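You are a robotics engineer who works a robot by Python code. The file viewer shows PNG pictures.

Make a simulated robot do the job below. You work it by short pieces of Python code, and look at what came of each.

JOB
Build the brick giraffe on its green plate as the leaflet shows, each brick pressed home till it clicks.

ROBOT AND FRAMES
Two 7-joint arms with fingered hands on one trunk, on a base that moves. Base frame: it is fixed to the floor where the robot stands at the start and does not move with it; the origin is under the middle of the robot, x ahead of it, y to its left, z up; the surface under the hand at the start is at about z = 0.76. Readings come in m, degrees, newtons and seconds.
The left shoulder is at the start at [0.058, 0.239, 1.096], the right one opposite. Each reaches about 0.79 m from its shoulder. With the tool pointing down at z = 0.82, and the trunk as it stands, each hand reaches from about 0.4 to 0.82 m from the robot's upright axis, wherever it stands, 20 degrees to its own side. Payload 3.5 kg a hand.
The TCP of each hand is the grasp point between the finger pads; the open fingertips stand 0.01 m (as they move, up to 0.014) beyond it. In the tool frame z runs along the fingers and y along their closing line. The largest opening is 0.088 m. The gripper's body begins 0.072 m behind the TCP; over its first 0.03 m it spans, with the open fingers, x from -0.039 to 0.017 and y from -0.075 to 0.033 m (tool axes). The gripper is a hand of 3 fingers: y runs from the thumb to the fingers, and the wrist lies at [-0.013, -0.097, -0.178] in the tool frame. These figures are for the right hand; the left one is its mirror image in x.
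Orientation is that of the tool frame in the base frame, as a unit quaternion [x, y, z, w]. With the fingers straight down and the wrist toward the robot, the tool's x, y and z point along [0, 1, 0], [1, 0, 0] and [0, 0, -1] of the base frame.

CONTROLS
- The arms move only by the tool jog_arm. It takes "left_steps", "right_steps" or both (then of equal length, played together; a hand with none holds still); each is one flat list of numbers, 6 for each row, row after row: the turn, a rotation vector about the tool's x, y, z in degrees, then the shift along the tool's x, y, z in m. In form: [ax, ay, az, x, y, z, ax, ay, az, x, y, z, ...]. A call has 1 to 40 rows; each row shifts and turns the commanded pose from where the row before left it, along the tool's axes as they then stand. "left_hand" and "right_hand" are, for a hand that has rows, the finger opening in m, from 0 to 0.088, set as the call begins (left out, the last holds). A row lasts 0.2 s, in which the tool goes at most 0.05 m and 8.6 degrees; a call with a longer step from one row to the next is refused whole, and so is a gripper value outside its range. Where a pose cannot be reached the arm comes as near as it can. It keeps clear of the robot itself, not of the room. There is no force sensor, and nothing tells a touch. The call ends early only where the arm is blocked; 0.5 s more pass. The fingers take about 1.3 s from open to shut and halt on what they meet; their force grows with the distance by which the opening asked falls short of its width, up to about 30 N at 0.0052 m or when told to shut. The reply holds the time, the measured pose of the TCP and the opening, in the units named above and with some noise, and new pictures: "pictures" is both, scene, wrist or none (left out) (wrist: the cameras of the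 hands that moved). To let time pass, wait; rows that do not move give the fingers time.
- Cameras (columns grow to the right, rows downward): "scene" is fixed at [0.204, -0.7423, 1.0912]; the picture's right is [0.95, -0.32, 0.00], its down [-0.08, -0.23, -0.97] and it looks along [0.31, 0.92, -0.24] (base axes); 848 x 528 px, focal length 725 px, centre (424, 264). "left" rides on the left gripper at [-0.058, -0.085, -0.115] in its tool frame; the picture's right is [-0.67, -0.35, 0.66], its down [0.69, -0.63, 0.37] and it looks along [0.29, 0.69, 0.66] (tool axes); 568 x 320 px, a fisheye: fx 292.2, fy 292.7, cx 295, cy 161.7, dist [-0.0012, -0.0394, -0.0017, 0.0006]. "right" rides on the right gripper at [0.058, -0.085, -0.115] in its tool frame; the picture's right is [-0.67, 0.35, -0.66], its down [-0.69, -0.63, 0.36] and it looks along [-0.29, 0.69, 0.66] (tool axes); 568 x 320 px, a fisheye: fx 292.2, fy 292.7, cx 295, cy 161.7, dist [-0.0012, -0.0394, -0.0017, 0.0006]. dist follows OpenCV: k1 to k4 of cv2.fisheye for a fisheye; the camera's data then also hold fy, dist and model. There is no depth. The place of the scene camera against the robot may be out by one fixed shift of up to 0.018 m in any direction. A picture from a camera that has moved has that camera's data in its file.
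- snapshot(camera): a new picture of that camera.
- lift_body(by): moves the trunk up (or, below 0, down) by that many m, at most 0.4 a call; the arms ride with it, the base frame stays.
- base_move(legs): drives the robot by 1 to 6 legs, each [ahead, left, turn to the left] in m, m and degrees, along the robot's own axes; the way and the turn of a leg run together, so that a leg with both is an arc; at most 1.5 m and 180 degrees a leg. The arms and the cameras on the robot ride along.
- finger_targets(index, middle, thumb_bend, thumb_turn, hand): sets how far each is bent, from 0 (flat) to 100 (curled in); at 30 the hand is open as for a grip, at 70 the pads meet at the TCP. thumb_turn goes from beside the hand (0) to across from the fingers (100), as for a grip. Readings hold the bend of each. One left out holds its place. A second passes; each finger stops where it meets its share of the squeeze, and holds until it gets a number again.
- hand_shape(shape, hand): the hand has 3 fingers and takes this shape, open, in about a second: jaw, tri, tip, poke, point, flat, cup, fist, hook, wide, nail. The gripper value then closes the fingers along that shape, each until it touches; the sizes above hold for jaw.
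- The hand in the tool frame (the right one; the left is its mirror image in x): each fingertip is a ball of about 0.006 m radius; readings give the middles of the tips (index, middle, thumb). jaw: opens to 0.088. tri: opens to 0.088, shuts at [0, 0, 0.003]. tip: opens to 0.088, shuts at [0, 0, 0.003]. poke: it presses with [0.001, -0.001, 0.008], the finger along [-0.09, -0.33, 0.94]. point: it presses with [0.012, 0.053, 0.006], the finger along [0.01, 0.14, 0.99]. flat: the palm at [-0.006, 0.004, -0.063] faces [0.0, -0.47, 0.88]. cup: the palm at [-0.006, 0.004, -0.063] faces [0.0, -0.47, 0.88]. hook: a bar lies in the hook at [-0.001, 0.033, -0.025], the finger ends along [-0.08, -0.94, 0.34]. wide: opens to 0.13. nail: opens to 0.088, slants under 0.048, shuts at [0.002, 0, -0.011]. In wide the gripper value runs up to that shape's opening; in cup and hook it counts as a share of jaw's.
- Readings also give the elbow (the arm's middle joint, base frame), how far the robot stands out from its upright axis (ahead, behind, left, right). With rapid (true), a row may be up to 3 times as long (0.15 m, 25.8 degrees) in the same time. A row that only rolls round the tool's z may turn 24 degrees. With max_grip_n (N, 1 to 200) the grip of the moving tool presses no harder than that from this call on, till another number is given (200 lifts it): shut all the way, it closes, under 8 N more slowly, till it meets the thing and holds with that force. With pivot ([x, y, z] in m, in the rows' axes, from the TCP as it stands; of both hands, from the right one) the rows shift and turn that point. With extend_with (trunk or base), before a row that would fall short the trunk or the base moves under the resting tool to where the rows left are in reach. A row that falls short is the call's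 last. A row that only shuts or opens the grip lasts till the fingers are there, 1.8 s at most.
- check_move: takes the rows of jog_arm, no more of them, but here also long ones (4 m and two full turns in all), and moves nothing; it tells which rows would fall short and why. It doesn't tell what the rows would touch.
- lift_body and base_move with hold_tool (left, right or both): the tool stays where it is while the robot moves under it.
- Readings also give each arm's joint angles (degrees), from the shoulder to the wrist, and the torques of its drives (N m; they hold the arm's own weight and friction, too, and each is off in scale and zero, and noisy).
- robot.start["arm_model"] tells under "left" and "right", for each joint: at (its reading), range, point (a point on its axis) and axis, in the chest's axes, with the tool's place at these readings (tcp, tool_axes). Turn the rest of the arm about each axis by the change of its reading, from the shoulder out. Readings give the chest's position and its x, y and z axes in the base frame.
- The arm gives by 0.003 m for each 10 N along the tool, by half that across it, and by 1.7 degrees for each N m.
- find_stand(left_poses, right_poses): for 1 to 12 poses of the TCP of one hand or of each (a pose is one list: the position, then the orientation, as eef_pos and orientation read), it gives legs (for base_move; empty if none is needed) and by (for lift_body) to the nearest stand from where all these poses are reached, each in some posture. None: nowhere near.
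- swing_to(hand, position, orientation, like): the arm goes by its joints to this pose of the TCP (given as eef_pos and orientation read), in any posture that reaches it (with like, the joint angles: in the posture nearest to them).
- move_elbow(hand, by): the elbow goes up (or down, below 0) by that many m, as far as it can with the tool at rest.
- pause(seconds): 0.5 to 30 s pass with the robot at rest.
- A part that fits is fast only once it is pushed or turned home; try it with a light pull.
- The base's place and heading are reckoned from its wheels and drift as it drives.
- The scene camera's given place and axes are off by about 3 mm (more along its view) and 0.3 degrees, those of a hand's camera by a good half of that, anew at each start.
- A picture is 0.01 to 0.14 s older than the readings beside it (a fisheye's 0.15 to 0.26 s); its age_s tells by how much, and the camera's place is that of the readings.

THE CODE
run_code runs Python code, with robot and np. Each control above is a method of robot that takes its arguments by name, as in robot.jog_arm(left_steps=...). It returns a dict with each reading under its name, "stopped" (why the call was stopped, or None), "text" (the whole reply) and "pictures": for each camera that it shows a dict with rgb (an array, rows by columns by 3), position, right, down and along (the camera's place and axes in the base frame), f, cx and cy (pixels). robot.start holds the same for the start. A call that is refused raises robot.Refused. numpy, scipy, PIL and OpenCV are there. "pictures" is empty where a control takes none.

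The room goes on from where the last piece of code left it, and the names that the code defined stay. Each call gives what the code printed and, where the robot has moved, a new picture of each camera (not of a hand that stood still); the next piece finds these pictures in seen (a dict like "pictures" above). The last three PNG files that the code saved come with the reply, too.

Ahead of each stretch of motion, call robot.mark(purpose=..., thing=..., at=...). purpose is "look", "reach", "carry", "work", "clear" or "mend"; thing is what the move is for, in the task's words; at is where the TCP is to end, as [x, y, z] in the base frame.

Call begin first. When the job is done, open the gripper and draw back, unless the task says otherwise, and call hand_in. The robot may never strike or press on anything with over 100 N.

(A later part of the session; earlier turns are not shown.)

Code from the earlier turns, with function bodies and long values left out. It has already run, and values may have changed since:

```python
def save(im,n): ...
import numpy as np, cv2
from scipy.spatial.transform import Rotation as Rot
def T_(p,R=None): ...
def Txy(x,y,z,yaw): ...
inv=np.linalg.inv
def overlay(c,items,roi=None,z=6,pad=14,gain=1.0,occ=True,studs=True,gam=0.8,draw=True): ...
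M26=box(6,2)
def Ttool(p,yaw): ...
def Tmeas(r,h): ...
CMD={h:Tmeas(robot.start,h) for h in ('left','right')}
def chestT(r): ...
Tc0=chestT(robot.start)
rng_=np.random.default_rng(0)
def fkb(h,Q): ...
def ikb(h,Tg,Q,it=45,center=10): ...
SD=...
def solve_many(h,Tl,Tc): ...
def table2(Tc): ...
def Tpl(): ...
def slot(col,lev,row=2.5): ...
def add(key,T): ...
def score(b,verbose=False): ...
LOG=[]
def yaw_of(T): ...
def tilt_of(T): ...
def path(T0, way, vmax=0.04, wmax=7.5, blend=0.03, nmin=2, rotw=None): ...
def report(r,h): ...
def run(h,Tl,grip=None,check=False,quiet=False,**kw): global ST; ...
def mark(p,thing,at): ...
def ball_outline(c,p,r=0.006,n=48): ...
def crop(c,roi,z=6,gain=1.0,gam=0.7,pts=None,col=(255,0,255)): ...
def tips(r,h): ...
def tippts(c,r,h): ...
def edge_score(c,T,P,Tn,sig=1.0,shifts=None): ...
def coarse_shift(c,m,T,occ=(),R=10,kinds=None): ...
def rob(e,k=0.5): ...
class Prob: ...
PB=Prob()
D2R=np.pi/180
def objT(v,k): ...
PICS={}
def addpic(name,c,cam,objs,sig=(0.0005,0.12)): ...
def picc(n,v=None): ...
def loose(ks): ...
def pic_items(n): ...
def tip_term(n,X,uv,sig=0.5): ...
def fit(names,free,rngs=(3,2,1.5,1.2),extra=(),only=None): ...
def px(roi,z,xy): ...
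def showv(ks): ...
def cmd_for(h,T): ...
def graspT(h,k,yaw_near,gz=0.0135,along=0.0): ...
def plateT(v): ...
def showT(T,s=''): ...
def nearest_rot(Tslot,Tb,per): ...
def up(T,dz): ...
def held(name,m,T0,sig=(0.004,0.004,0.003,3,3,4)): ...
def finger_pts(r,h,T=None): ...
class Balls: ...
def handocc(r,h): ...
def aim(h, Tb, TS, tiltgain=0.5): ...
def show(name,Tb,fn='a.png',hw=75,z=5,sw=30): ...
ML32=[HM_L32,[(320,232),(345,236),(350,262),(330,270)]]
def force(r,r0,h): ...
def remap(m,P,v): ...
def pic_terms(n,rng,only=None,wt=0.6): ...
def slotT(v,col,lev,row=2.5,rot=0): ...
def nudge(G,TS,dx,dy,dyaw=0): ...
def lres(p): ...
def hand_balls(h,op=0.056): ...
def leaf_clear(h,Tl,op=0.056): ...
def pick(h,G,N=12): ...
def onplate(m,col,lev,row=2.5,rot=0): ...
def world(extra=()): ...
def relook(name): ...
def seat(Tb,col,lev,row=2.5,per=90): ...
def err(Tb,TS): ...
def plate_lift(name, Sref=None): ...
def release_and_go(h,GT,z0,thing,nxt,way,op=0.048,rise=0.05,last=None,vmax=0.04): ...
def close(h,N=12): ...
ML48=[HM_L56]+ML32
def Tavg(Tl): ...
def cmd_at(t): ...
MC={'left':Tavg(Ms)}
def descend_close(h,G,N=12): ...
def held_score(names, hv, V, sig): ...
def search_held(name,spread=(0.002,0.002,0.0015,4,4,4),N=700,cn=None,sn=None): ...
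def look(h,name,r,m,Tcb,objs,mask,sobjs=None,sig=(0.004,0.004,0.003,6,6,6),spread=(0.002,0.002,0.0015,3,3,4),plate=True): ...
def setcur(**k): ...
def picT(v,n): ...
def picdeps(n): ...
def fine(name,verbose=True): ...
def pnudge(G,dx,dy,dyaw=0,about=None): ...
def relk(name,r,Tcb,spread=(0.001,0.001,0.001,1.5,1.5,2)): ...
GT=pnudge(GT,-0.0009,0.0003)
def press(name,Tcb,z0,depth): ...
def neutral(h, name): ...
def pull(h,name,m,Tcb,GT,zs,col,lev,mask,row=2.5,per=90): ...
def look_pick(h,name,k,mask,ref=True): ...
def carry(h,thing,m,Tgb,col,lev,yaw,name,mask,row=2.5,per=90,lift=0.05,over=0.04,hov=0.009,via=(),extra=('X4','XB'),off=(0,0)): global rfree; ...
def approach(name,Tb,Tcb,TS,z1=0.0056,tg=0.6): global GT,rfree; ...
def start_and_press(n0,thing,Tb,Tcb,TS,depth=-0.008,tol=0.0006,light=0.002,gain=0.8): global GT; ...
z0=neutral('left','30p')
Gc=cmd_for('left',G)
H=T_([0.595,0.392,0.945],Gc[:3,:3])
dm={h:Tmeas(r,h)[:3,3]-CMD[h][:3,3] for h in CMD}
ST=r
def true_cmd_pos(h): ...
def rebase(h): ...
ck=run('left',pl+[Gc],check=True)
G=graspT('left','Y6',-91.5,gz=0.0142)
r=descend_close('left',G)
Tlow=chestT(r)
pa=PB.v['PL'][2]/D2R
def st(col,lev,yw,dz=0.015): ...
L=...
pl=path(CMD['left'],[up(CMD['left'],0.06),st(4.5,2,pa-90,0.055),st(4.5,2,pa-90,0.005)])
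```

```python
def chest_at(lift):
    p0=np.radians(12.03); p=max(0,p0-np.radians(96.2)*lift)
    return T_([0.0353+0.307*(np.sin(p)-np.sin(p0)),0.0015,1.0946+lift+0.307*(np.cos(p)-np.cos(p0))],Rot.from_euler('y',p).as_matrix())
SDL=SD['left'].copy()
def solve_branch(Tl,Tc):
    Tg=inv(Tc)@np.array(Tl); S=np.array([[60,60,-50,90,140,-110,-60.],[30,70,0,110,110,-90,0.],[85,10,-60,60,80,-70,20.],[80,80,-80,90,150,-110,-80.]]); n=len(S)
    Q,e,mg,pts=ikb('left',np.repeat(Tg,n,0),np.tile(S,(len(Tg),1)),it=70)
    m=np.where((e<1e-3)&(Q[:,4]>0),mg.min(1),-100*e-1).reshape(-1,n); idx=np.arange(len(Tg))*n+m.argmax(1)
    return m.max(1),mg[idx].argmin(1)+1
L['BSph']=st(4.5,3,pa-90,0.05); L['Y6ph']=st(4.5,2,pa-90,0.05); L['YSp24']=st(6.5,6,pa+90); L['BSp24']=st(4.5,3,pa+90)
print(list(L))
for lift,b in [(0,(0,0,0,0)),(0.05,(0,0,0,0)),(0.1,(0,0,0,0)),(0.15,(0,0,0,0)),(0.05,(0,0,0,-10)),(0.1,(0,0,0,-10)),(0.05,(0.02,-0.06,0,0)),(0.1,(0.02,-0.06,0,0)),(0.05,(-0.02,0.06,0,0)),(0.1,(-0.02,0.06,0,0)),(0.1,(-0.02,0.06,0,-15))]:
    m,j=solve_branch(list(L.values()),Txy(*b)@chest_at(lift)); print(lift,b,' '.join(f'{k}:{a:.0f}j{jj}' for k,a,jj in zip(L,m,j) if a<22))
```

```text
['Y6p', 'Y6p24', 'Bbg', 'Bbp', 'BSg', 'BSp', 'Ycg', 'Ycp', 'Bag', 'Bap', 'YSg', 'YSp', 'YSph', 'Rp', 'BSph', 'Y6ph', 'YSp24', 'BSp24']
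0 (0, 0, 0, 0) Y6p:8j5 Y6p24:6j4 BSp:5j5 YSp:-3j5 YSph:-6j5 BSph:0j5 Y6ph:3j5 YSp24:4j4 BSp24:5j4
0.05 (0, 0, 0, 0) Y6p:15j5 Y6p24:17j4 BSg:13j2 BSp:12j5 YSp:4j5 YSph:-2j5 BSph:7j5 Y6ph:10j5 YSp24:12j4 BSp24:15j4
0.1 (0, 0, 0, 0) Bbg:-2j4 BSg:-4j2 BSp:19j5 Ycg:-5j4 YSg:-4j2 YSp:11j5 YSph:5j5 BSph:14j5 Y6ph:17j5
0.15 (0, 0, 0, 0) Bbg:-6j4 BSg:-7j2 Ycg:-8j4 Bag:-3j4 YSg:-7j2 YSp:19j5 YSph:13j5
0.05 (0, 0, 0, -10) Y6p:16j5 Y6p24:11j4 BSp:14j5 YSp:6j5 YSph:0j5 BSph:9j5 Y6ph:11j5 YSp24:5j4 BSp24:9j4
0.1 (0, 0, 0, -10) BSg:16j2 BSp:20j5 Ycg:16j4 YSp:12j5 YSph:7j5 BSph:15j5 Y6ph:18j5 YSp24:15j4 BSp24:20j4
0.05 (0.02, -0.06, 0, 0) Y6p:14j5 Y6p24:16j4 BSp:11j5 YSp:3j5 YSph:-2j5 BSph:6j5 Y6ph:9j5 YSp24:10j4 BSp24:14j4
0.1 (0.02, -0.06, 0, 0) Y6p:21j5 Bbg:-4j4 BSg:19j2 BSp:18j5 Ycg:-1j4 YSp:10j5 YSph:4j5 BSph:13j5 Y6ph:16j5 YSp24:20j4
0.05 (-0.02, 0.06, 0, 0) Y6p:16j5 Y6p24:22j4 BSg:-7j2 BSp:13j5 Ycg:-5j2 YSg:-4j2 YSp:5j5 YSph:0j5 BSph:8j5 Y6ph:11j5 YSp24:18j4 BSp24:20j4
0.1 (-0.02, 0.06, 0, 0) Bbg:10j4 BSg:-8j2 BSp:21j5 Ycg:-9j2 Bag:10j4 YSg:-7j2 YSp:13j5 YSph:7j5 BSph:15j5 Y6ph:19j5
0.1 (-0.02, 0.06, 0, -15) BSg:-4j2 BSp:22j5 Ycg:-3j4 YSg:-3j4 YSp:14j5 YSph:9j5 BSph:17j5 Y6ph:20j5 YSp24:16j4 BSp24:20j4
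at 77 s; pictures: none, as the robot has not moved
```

```python
TGB26=T_([0.0008,-0.002,0.0153],np.diag([1,-1,-1.]))
mark('carry','yellow 2x6 brick',st(4.5,2,pa-90))
W=Ttool([0.53,0.35,0.845],-95)
pl=path(CMD['left'],[up(CMD['left'],0.045),W],vmax=0.035,blend=0.02); ck=run('left',pl,check=True); print(leaf_clear('left',pl,0.032))
assert 'short' not in ck['text']
r=run('left',pl)
r=robot.lift_body(by=0.14,hold_tool='left'); print(r['text']); ST=r
```

```text
8 rows: every row is in reach
left fingertips at the last pose, as now bent (base frame): [[0.524, 0.332, 0.844], [0.537, 0.33, 0.844], [0.532, 0.371, 0.845]]
0.045
left t=79.2 stopped=None pos=[0.5295 0.3494 0.8468] yaw=-94.70 tilt=[ 0.34 -0.13] meas-cmd=[-0.5 -0.6  1.8]mm grip=0.0258
   q [59.1, 80.4, -17.8, 88.4, 158.4, -117.0, -29.7] elbow [0.2759, 0.5081, 0.9468] tq [9.16, 11.32, 6.17, 0.58, 0.38, 0.26, -0.02]
clock: 82.0
left_eef_pos: [0.5309, 0.3495, 0.8447]
left_orientation: [0.999, -0.041, 0.002, 0.001]
left_grip_width: 0.0258
left_shape: jaw
left_bend: [59.0, 59.0, 57.0, 100.0]
left_fingertips: [[-0.0047, 0.0185, 0.003], [0.0092, 0.0179, 0.0029], [-0.0006, -0.0208, 0.0028]]
left_joint angles: [49.2, 55.1, -25.8, 63.5, 135.2, -111.7, -51.3]
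left_joint torques: [11.79, 10.55, 5.15, 2.81, 0.43, 0.23, 0.04]
left_elbow: [0.2592, 0.4458, 1.0231]
right_eef_pos: [0.4832, 0.003, 1.0425]
right_orientation: [0.708, 0.706, 0.001, 0.001]
right_grip_width: 0.0877
right_shape: jaw
right_bend: [30.0, 30.0, 30.0, 97.0]
right_fingertips: [[0.0048, 0.0489, 0.0018], [-0.0098, 0.0496, 0.0028], [0.0011, -0.05, 0.0011]]
right_joint angles: [132.3, 41.2, -104.2, 110.4, -121.3, 76.3, -100.7]
right_joint torques: [12.23, 4.6, 5.35, -3.61, -0.21, 0.02, 0.07]
right_elbow: [0.3217, -0.2685, 1.3373]
trunk travel left (down, up): [-0.215, 0.24]
robot x, y, heading: [-0.0025, -0.0005, 0.2]
stands out: [0.609, 0.23, 0.523, 0.332]
chest position: [0.02, 0.0016, 1.1381]
chest axes: [[0.9879, -0.0002, -0.1549], [0.0, 1.0, -0.0013], [0.1549, 0.0013, 0.9879]]
at 82 s; pictures: scene, right, left
```

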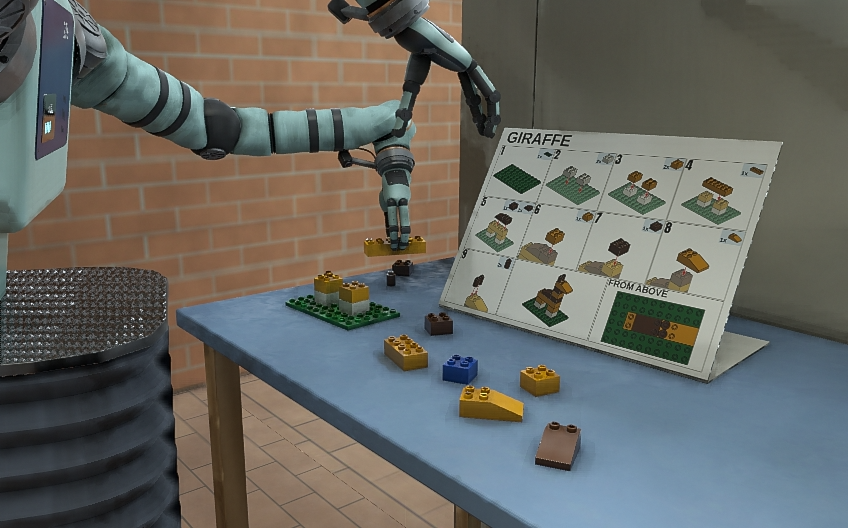

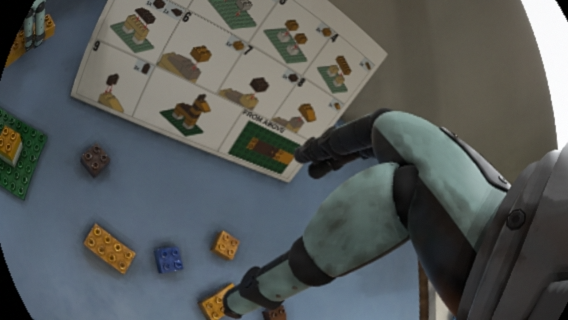

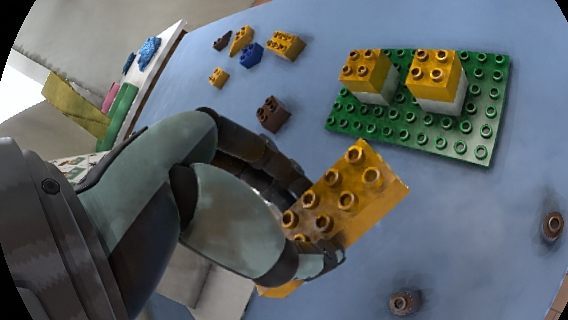

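```python
rebase('left'); rebase('right')
setcur(h='left',m=M26,mask=ML32,col=4.5,lev=2,row=2.5,per=180,extra=('X4','XB','Ba'))
Tb,Tcb,TS,d,w=relk('33',r,inv(MC['left'])@TGB26,spread=(0.002,0.002,0.0015,3,3,4)); show('33',Tb,hw=100,z=4,sw=45)
Tgb=MC['left']@Tcb; showT(inv(TGB26)@Tgb)
TS=seat(Ttool([0,0,0],-156)@Tgb,4.5,2,2.5,180); GT=TS@inv(Tgb); print(GT[:3,3],yaw_of(GT),tilt_of(GT))
pl=path(CMD['left'],[up(GT,0.028),up(GT,0.009)],vmax=0.04,blend=0.015); run('left',pl+[up(GT,-0.012)],check=True)
```

```text
left cmd [0.5297 0.3501 0.8464] meas [0.5309, 0.3495, 0.8447]
right cmd [0.4829 0.0018 1.0447] meas [0.4832, 0.003, 1.0425]
edge score 4.87 -> 6.12
pC33 [ 0.81 -0.55  0.68] [ 0.02 -0.    0.04]
PL [0.4259 0.2811] -66.22
ray [0.43] ss [0.26 0.5 ] sd [0.36 0.57 0.19]
ERR plate axes (to head, away, up) mm [-22.9  124.15  22.16] deg [ 0.41 -0.5  62.53]
 [-0.94  0.15  1.2 ] [ 0.06 -0.4   1.19]
[0.4241 0.2799 0.8197] -157.4494284734116 [-0.2154  0.3401]
13 rows: every row is in reach
left fingertips at the last pose, as now bent (base frame): [[0.406, 0.277, 0.807], [0.412, 0.264, 0.807], [0.444, 0.289, 0.807]]
at 82 s; pictures: scene, a.png
```

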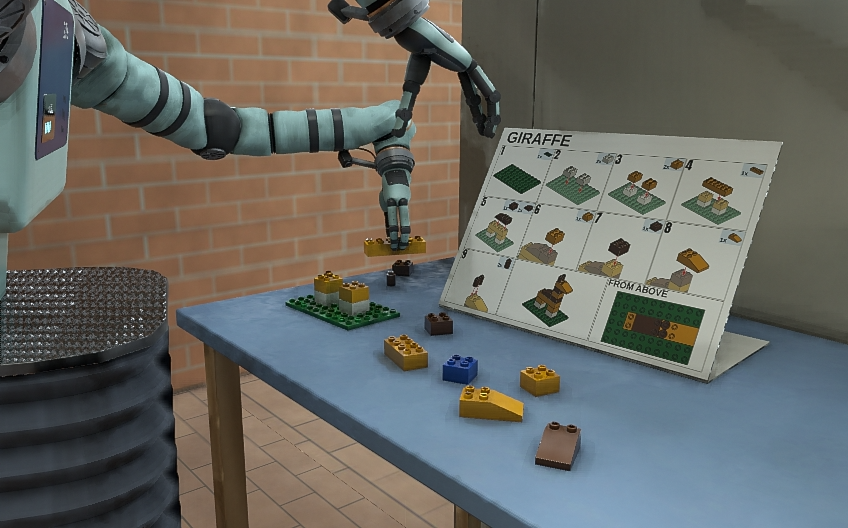

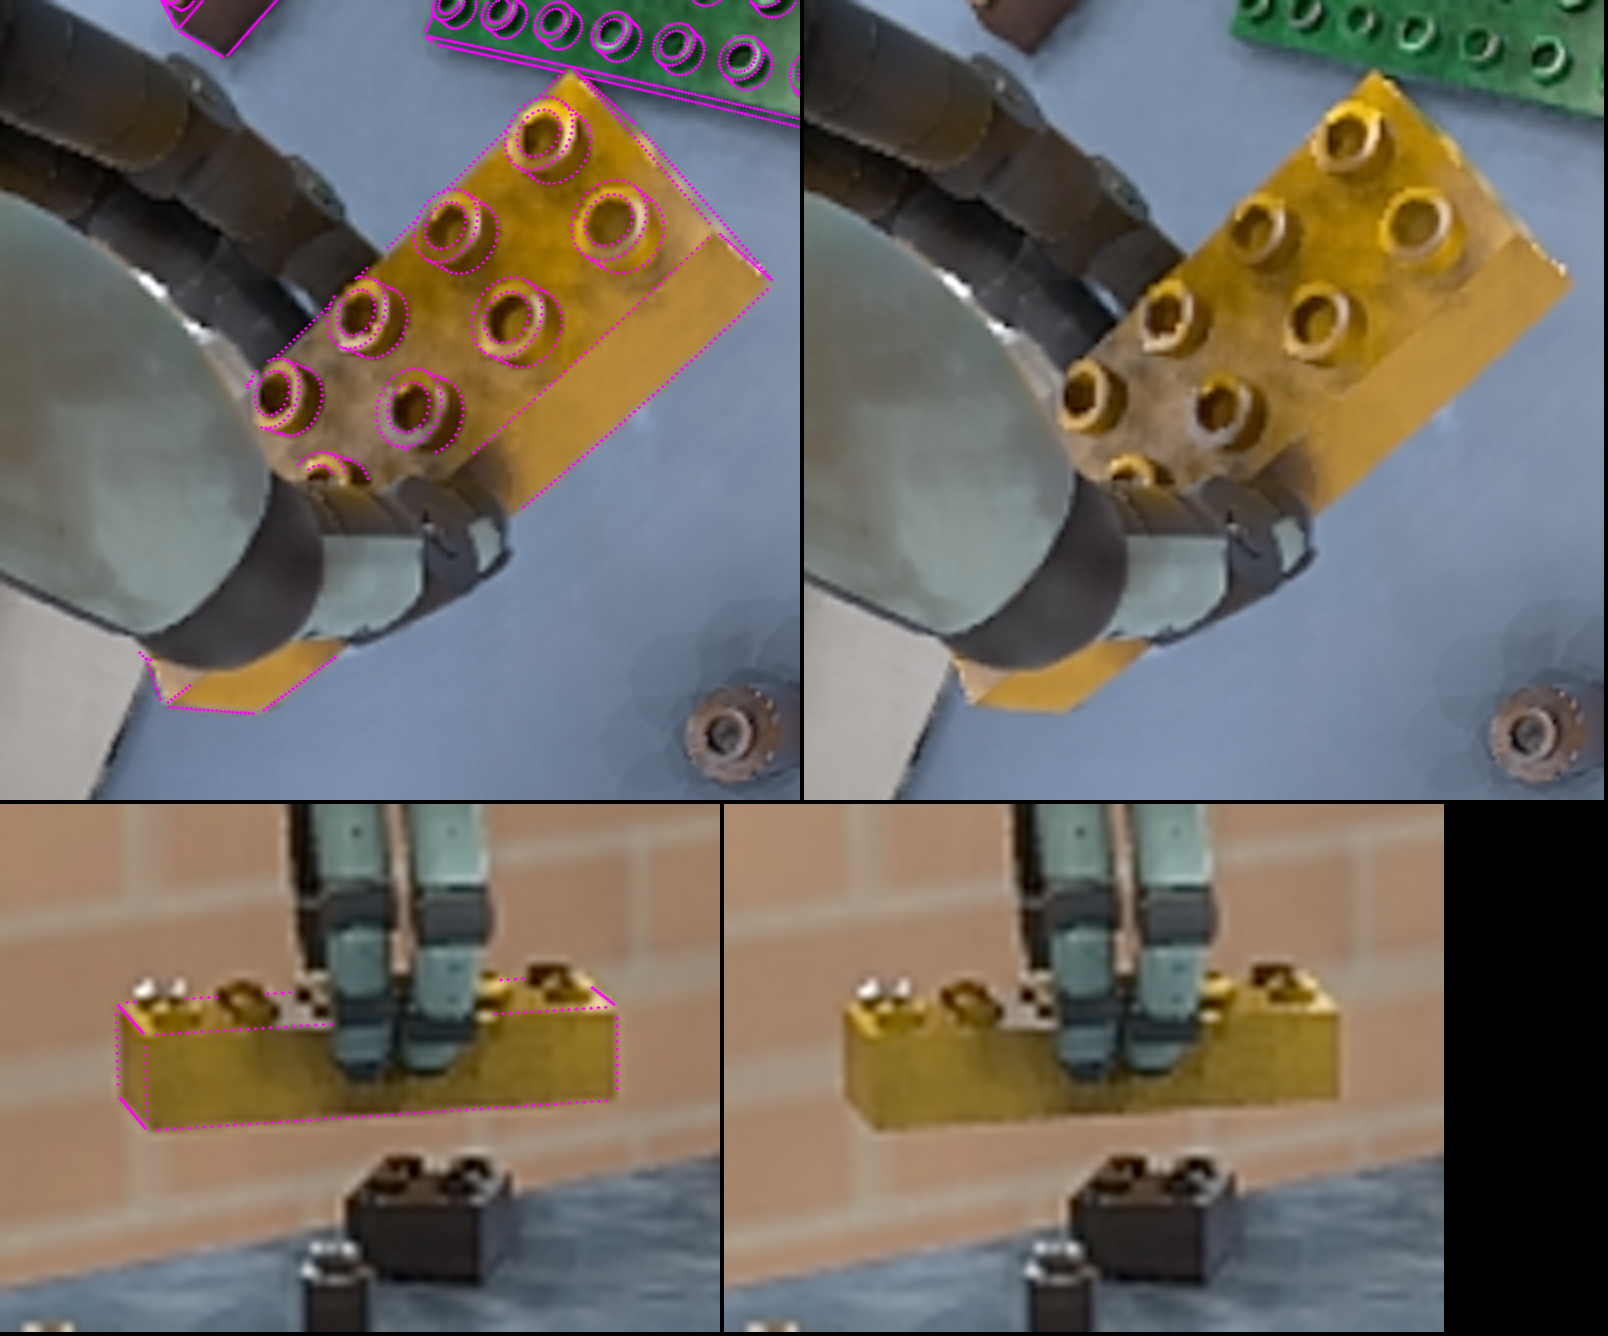

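```python
r=run('left',pl); rfree=r; print(r['left_fingertips'])
setcur(extra=())
Tb,Tcb,TS,d,w=relk('34',r,Tcb); show('34',Tb,hw=110,z=4,sw=45)
```

```text
left t=84.6 stopped=None pos=[0.4258 0.28   0.83  ] yaw=-157.16 tilt=[-0.25  0.03] meas-cmd=[1.7 0.1 1.3]mm grip=0.0256
   q [52.7, 56.7, -45.8, 86.9, 153.1, -136.5, -66.5] elbow [0.2653, 0.4454, 1.0318] tq [11.18, 8.56, 6.0, 2.2, 0.3, 0.19, 0.05]
[[-0.0047, 0.0185, 0.003], [0.0092, 0.0179, 0.0029], [-0.0001, -0.0209, 0.0026]]
edge score 5.26 -> 6.28
pC34 [-1.21 -2.59 -0.26] [ 0.06 -0.01  0.  ]
PL [0.426  0.2811] -66.26
ray [-1.91] ss [0.5 0.5] sd [0.7  0.65 0.16]
ERR plate axes (to head, away, up) mm [ 2.69 -2.01  9.19] deg [ 1.16 -0.06 -1.01]
at 85 s; pictures: scene, left, a.png
```

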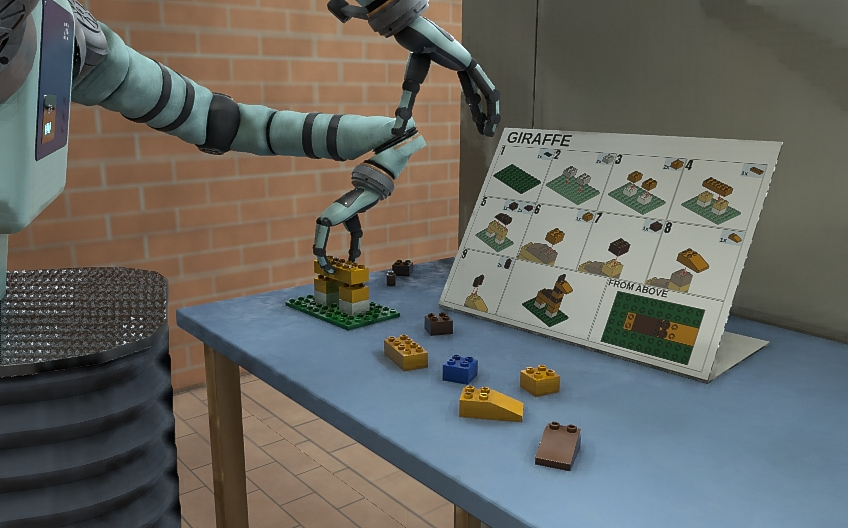

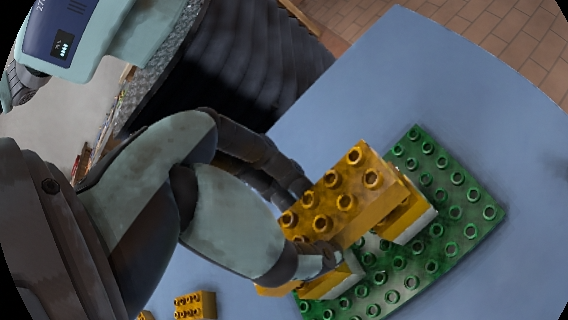

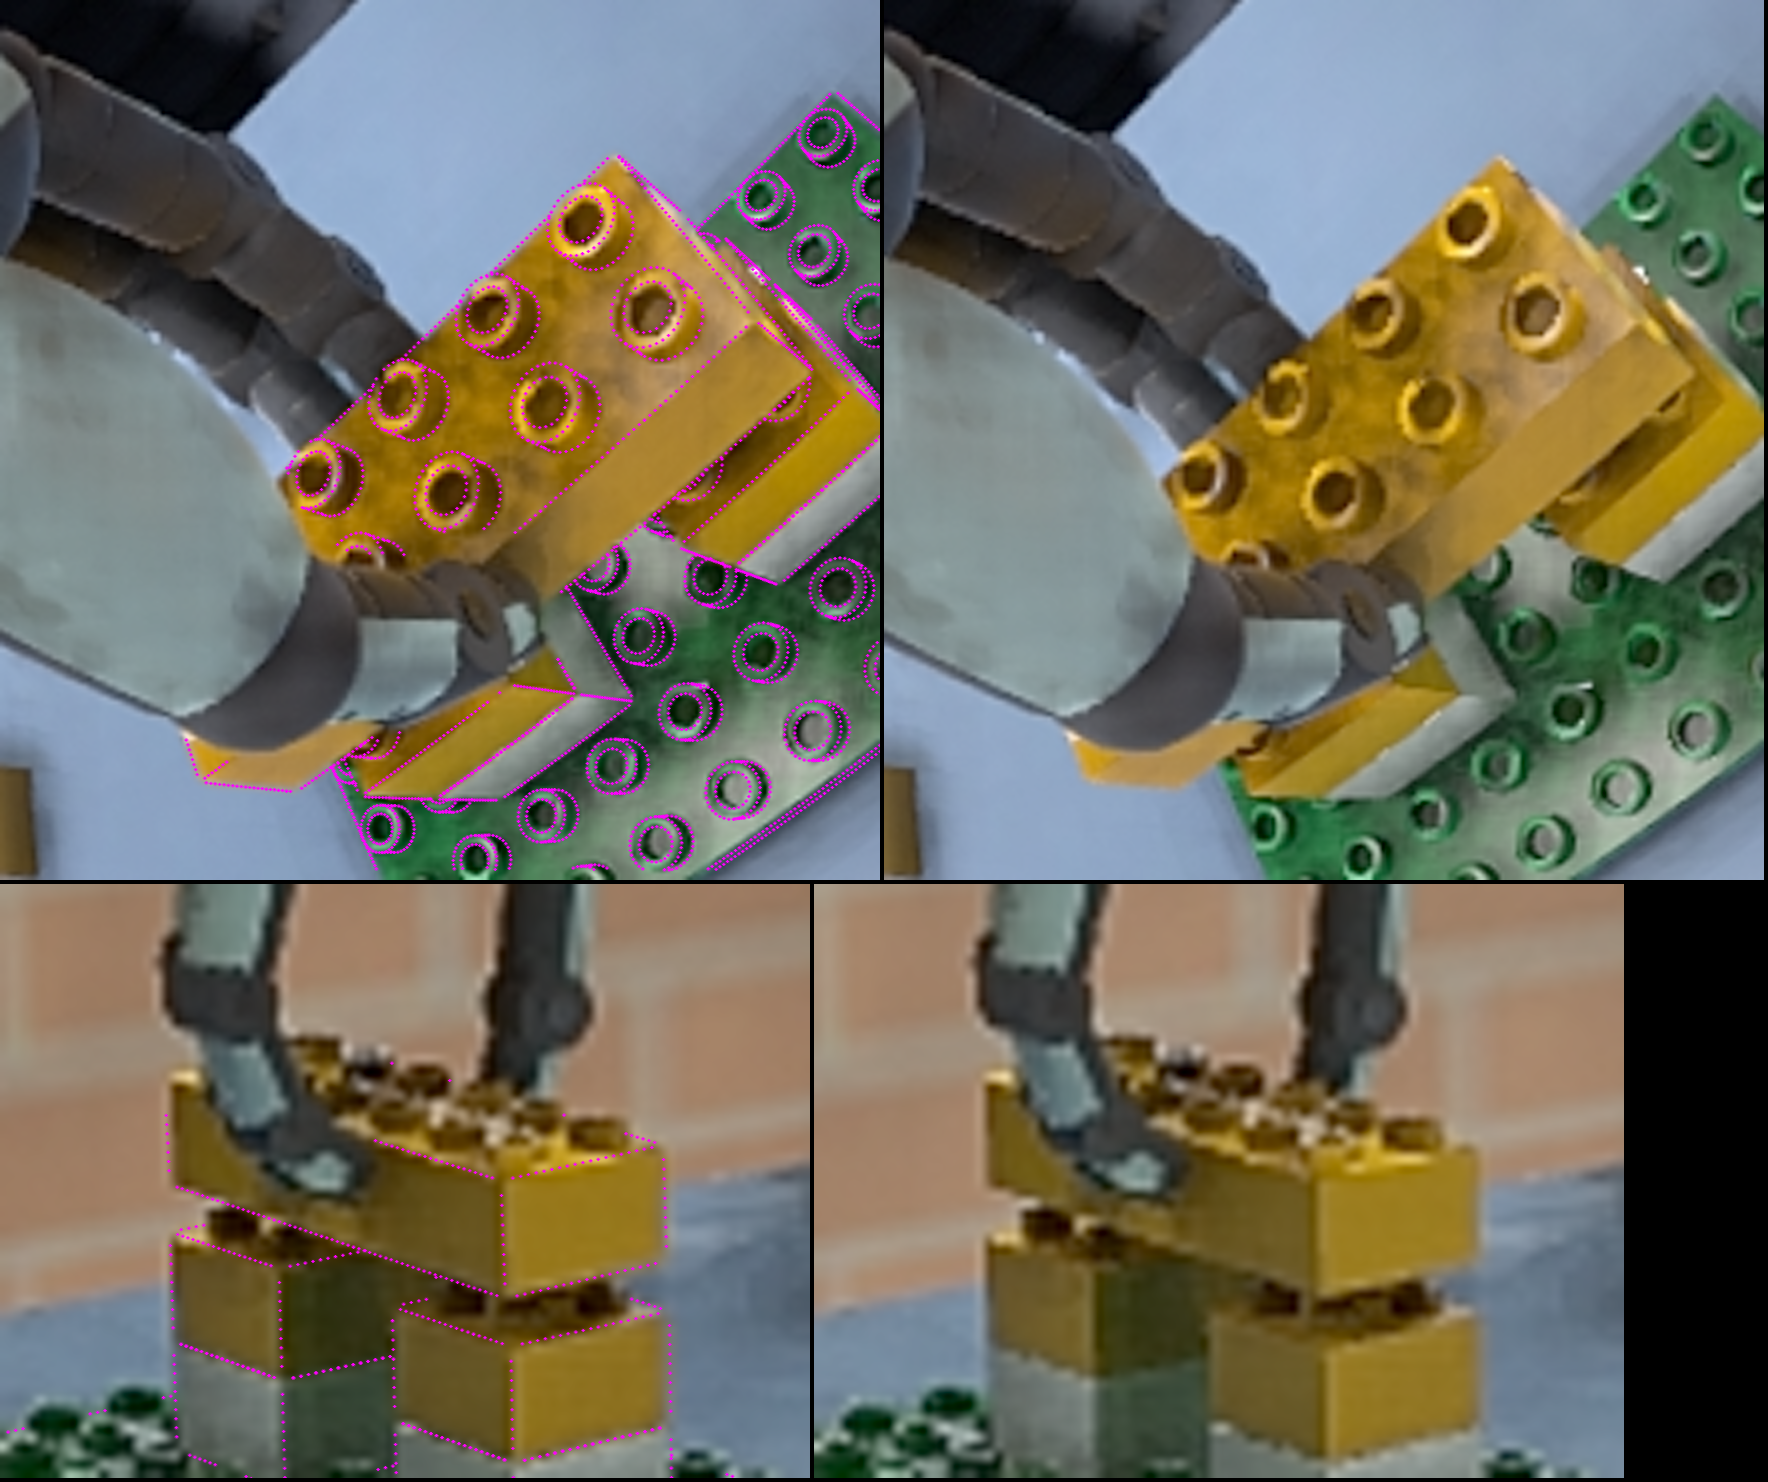

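```python
for nm in ('33','34'): showT(inv(picT(PB.v,'C'+nm))@PICS['C'+nm]['objs']['H'][1](PB.v),nm)
showT(inv(CMD['left'])@picT(PB.v,'C34')@inv(MC['left']),'true in cmd'); showT(inv(CMD['left'])@Tmeas(r,'left'),'read in cmd')
save(overlay(picc('C34'),pic_items('C34'),roi=(280,110,520,320),z=7),'a.png')
```

```text
33 [ 18.73  37.29 157.7 ] [ -47.39 -132.55   48.42]
34 [ 18.91  37.87 158.18] [ -45.7  -131.93   49.07]
true in cmd [ 1.17  0.37 -2.63] [ 0.04  0.26 -0.01]
read in cmd [ 0.54 -1.58 -1.32] [-0.16  0.27 -0.29]
at 85 s; pictures: a.png
```

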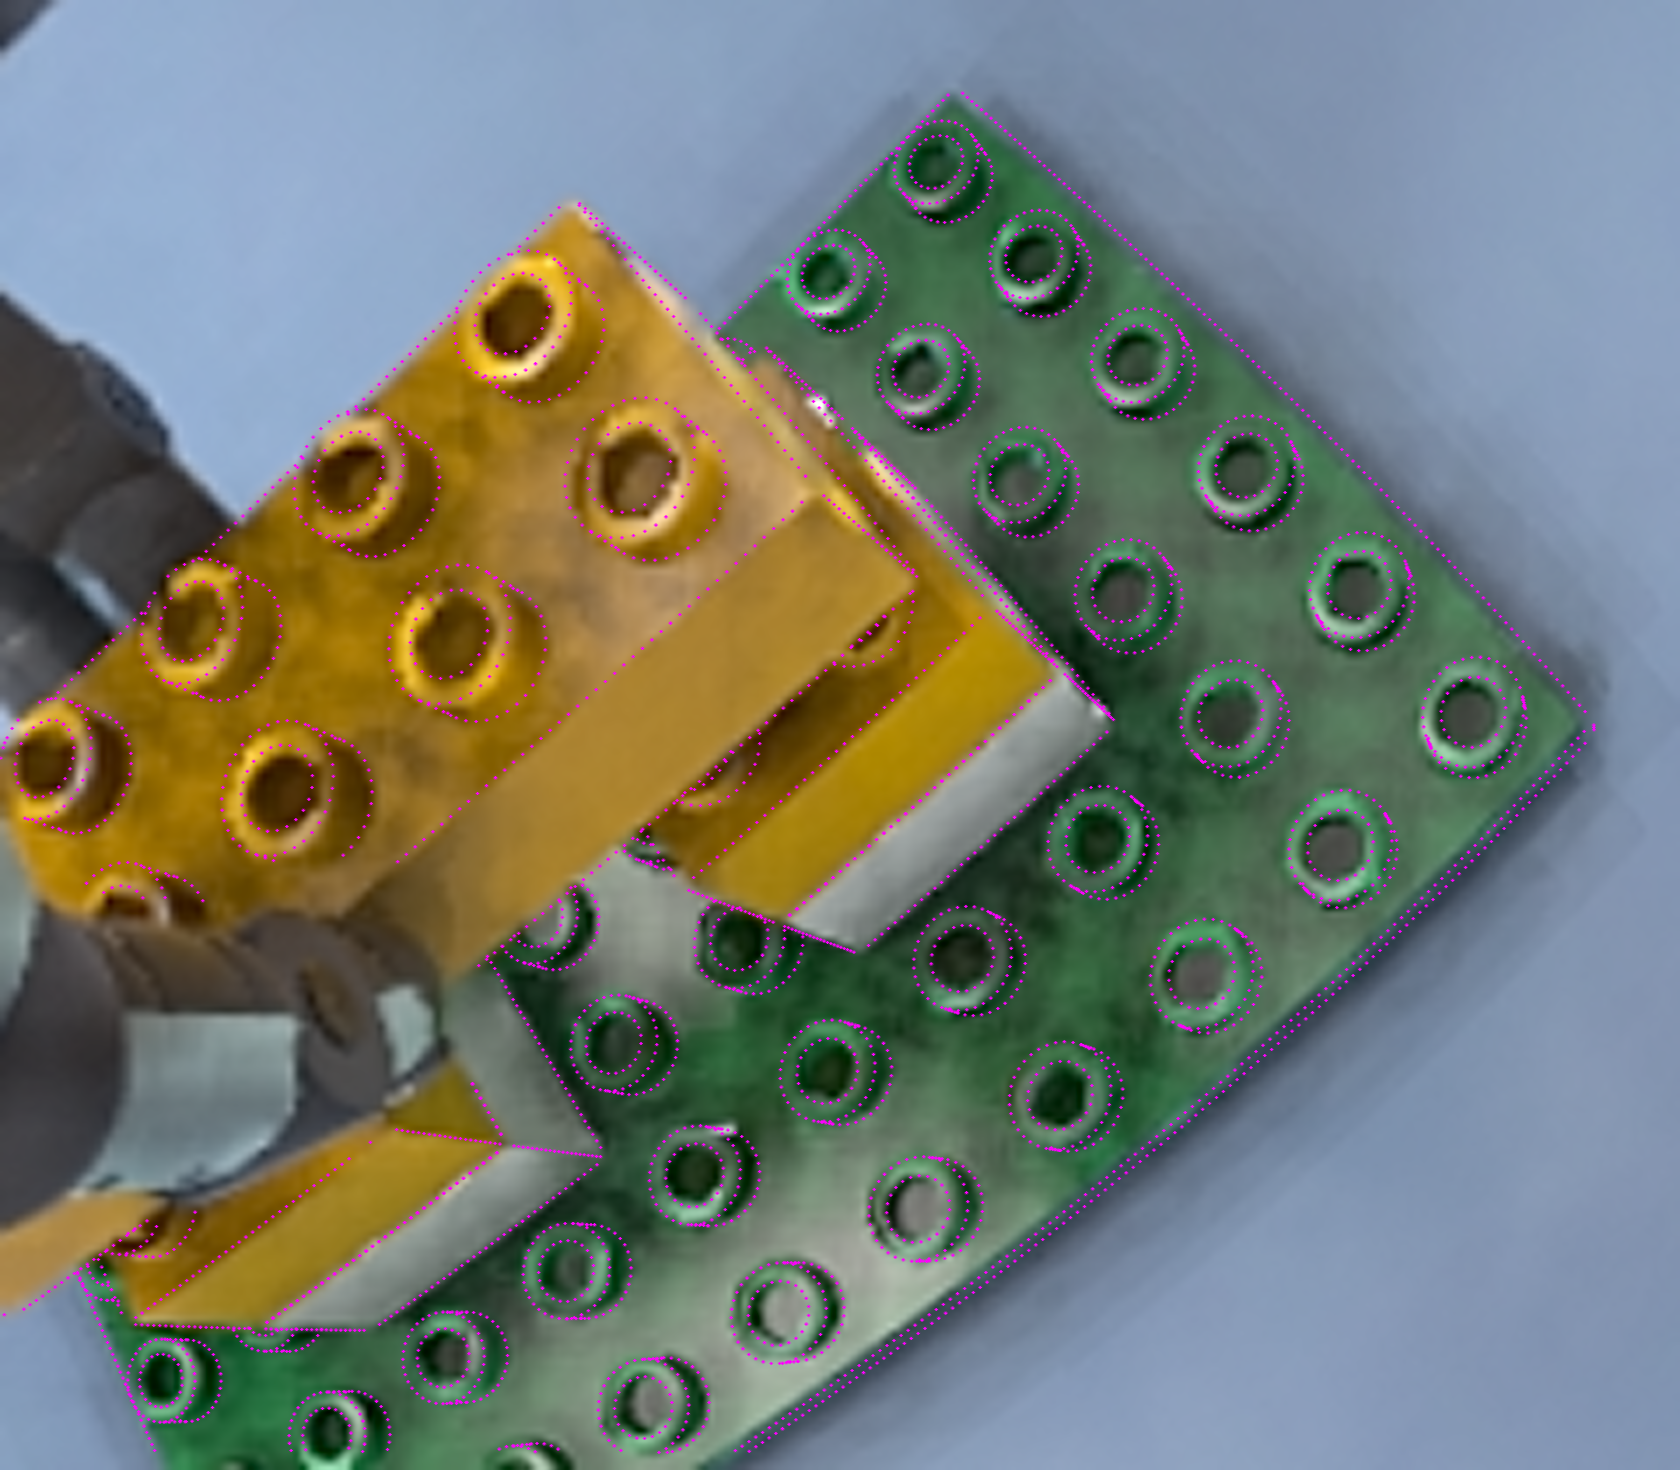

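```python
Tb,Tcb,TS=approach('35',Tb,Tcb,TS,z1=0.006); show('35',Tb,hw=110,z=4,sw=45)
```

```text
[[-0.0047, 0.0185, 0.003], [0.0092, 0.0179, 0.0029], [-0.0001, -0.0209, 0.0026]]
edge score 5.42 -> 6.21
pC35 [ 0.64 -1.21  0.83] [0.02 0.   0.04]
PL [0.4259 0.2816] -66.14
ray [0.75] ss [0.4  0.52] sd [0.7  0.65 0.15]
ERR plate axes (to head, away, up) mm [-1.39  1.46  4.96] deg [ 0.36 -0.05 -0.19]
at 85 s; pictures: scene, left, a.png
```

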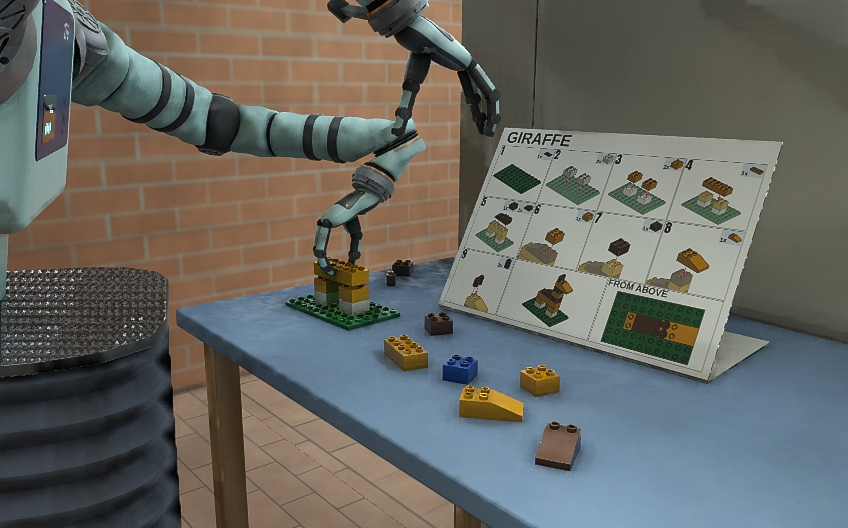

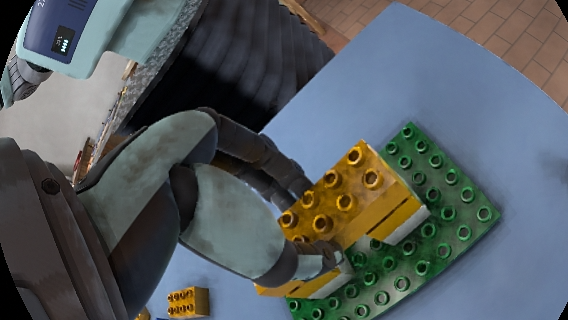

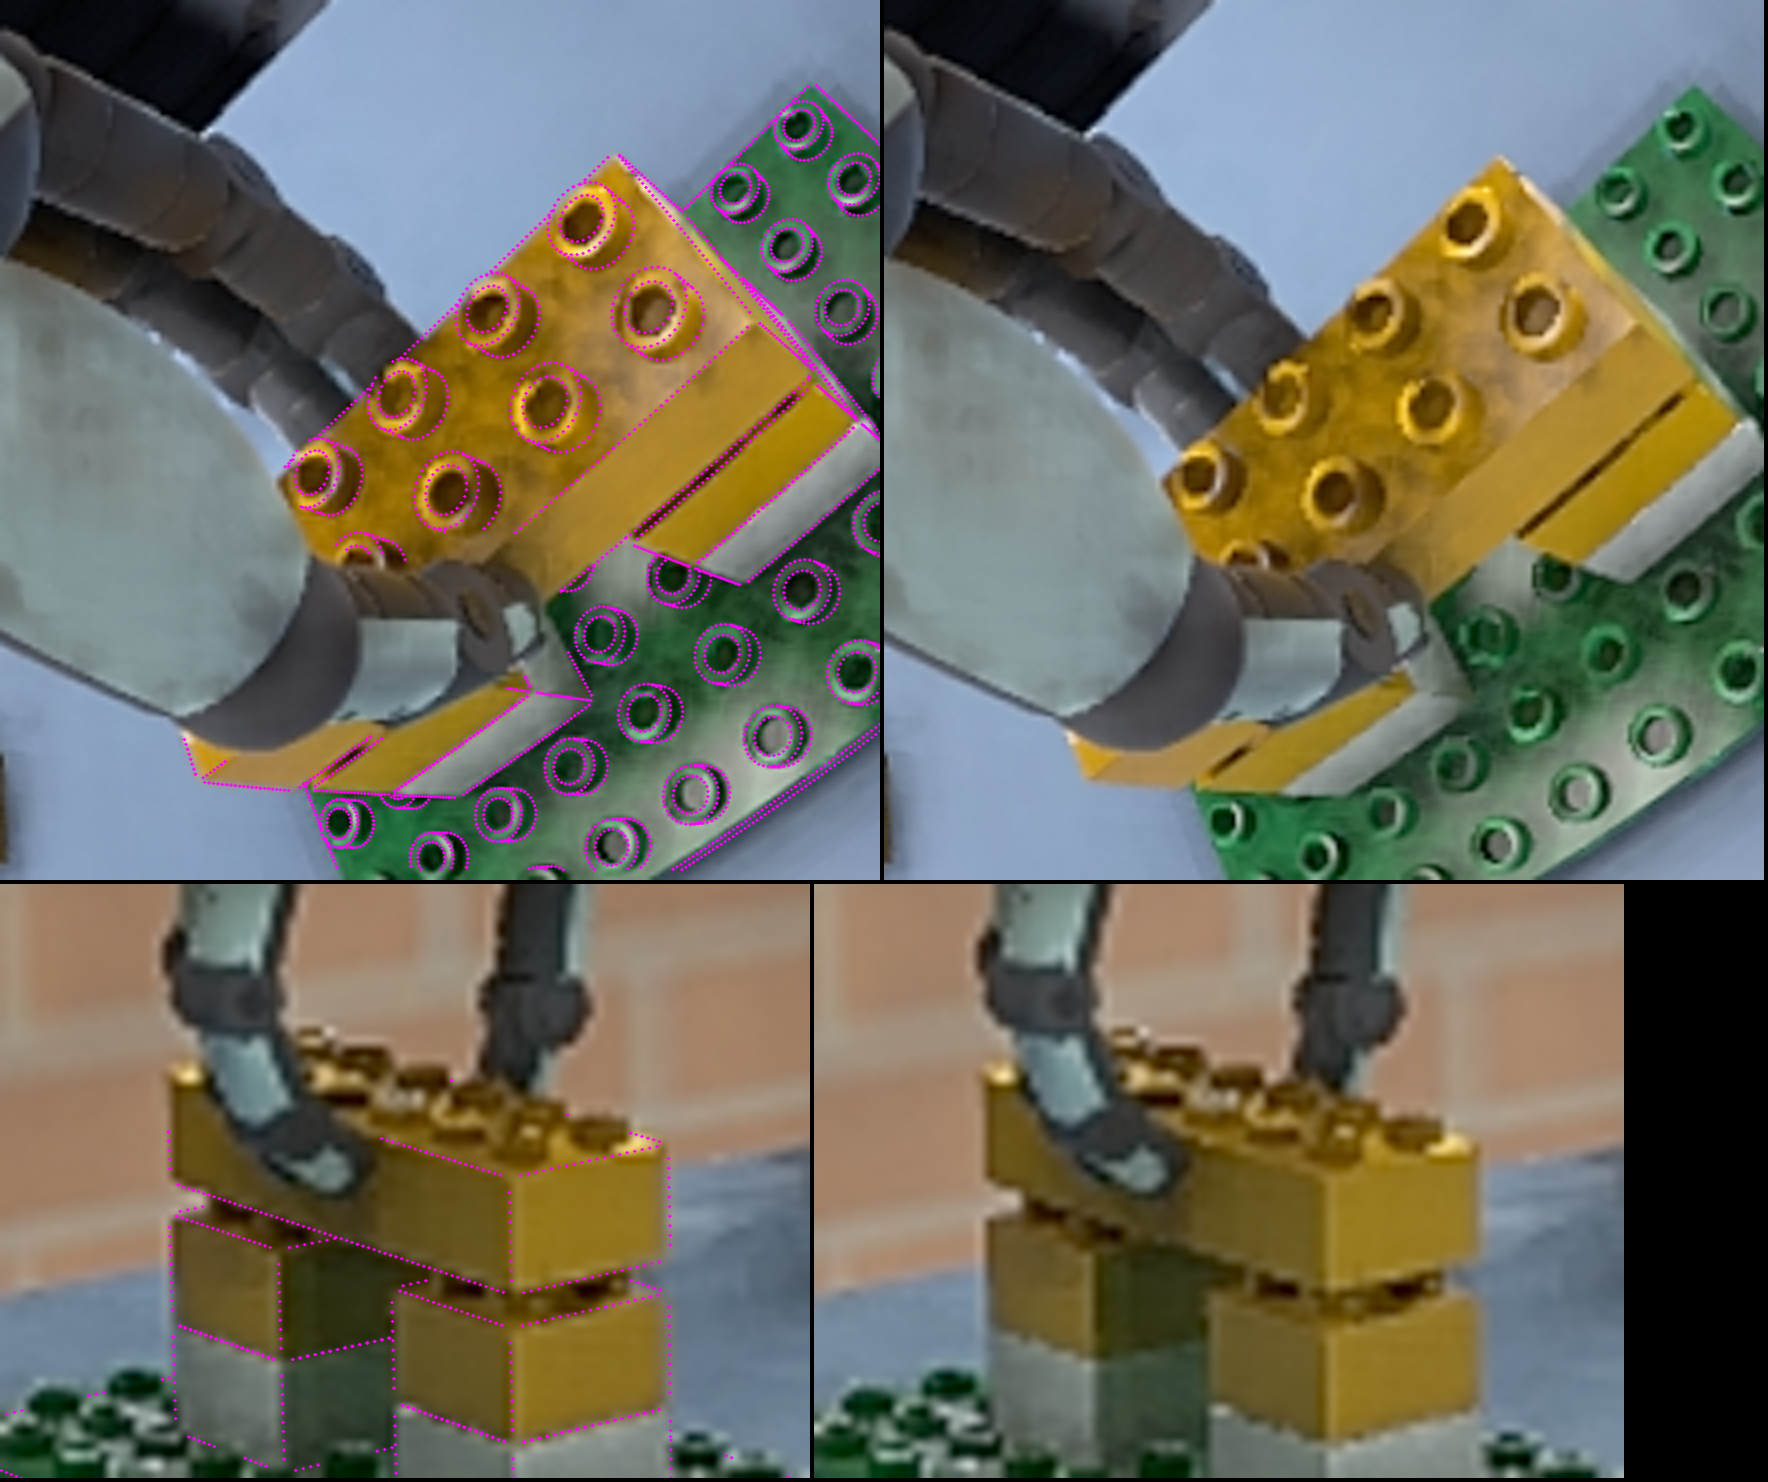

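```python
print([ (rr['clock']) for h,C,rr in LOG[-4:]], PICS['C35']['c']['age_s'],PICS['S35']['c']['age_s'])
r=robot.pause(seconds=0.5); ST=r; report(r,'left')
Tb,Tcb,TS,d,w=relk('36',r,Tcb)
```

```text
[76.5, 79.2, 84.6, 85.5] 0.206 0.079
left t=86.0 stopped=None pos=[0.4243 0.2832 0.827 ] yaw=-156.07 tilt=[-0.7   0.18] meas-cmd=[-0.7 -0.   1.5]mm grip=0.0256
   q [52.5, 56.6, -45.8, 85.9, 153.1, -136.4, -66.7] elbow [0.2659, 0.4467, 1.0309] tq [11.23, 8.01, 5.63, 1.6, 0.29, 0.14, 0.02]
edge score 5.9 -> 6.16
pC36 [ 0.98 -1.17  1.32] [0.03 0.01 0.01]
PL [0.426  0.2817] -66.29
ray [1.15] ss [0.45 0.47] sd [0.7  0.65 0.16]
ERR plate axes (to head, away, up) mm [-1.51  1.39  4.68] deg [ 0.48 -0.1  -0.03]
at 86 s; pictures: scene
```

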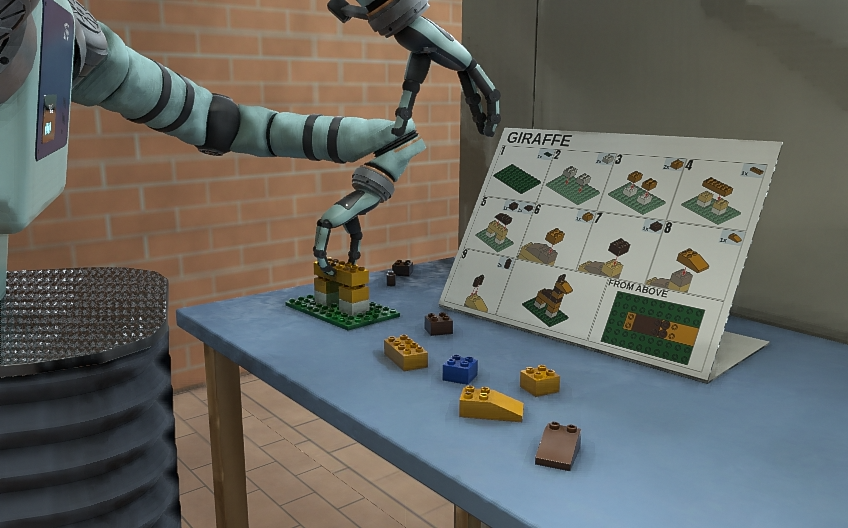

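```python
Tb,Tcb,TS,ok=start_and_press(37,'yellow 2x6 brick',Tb,Tcb,TS,depth=None,light=0.001); show('37',Tb,hw=110,z=4,sw=45)
```

```text
force [-0.4618  0.4689  4.8573]
edge score 5.59 -> 5.87
pC37 [ 0.01 -1.16  0.65] [ 0.04 -0.01  0.02]
PL [0.4264 0.2819] -66.11
ray [1.41] ss [0.34 0.35] sd [0.7  0.65 0.15]
ERR plate axes (to head, away, up) mm [-0.31  0.44  3.2 ] deg [ 0.56  0.08 -0.13]
at 87 s; pictures: scene, a.png
```

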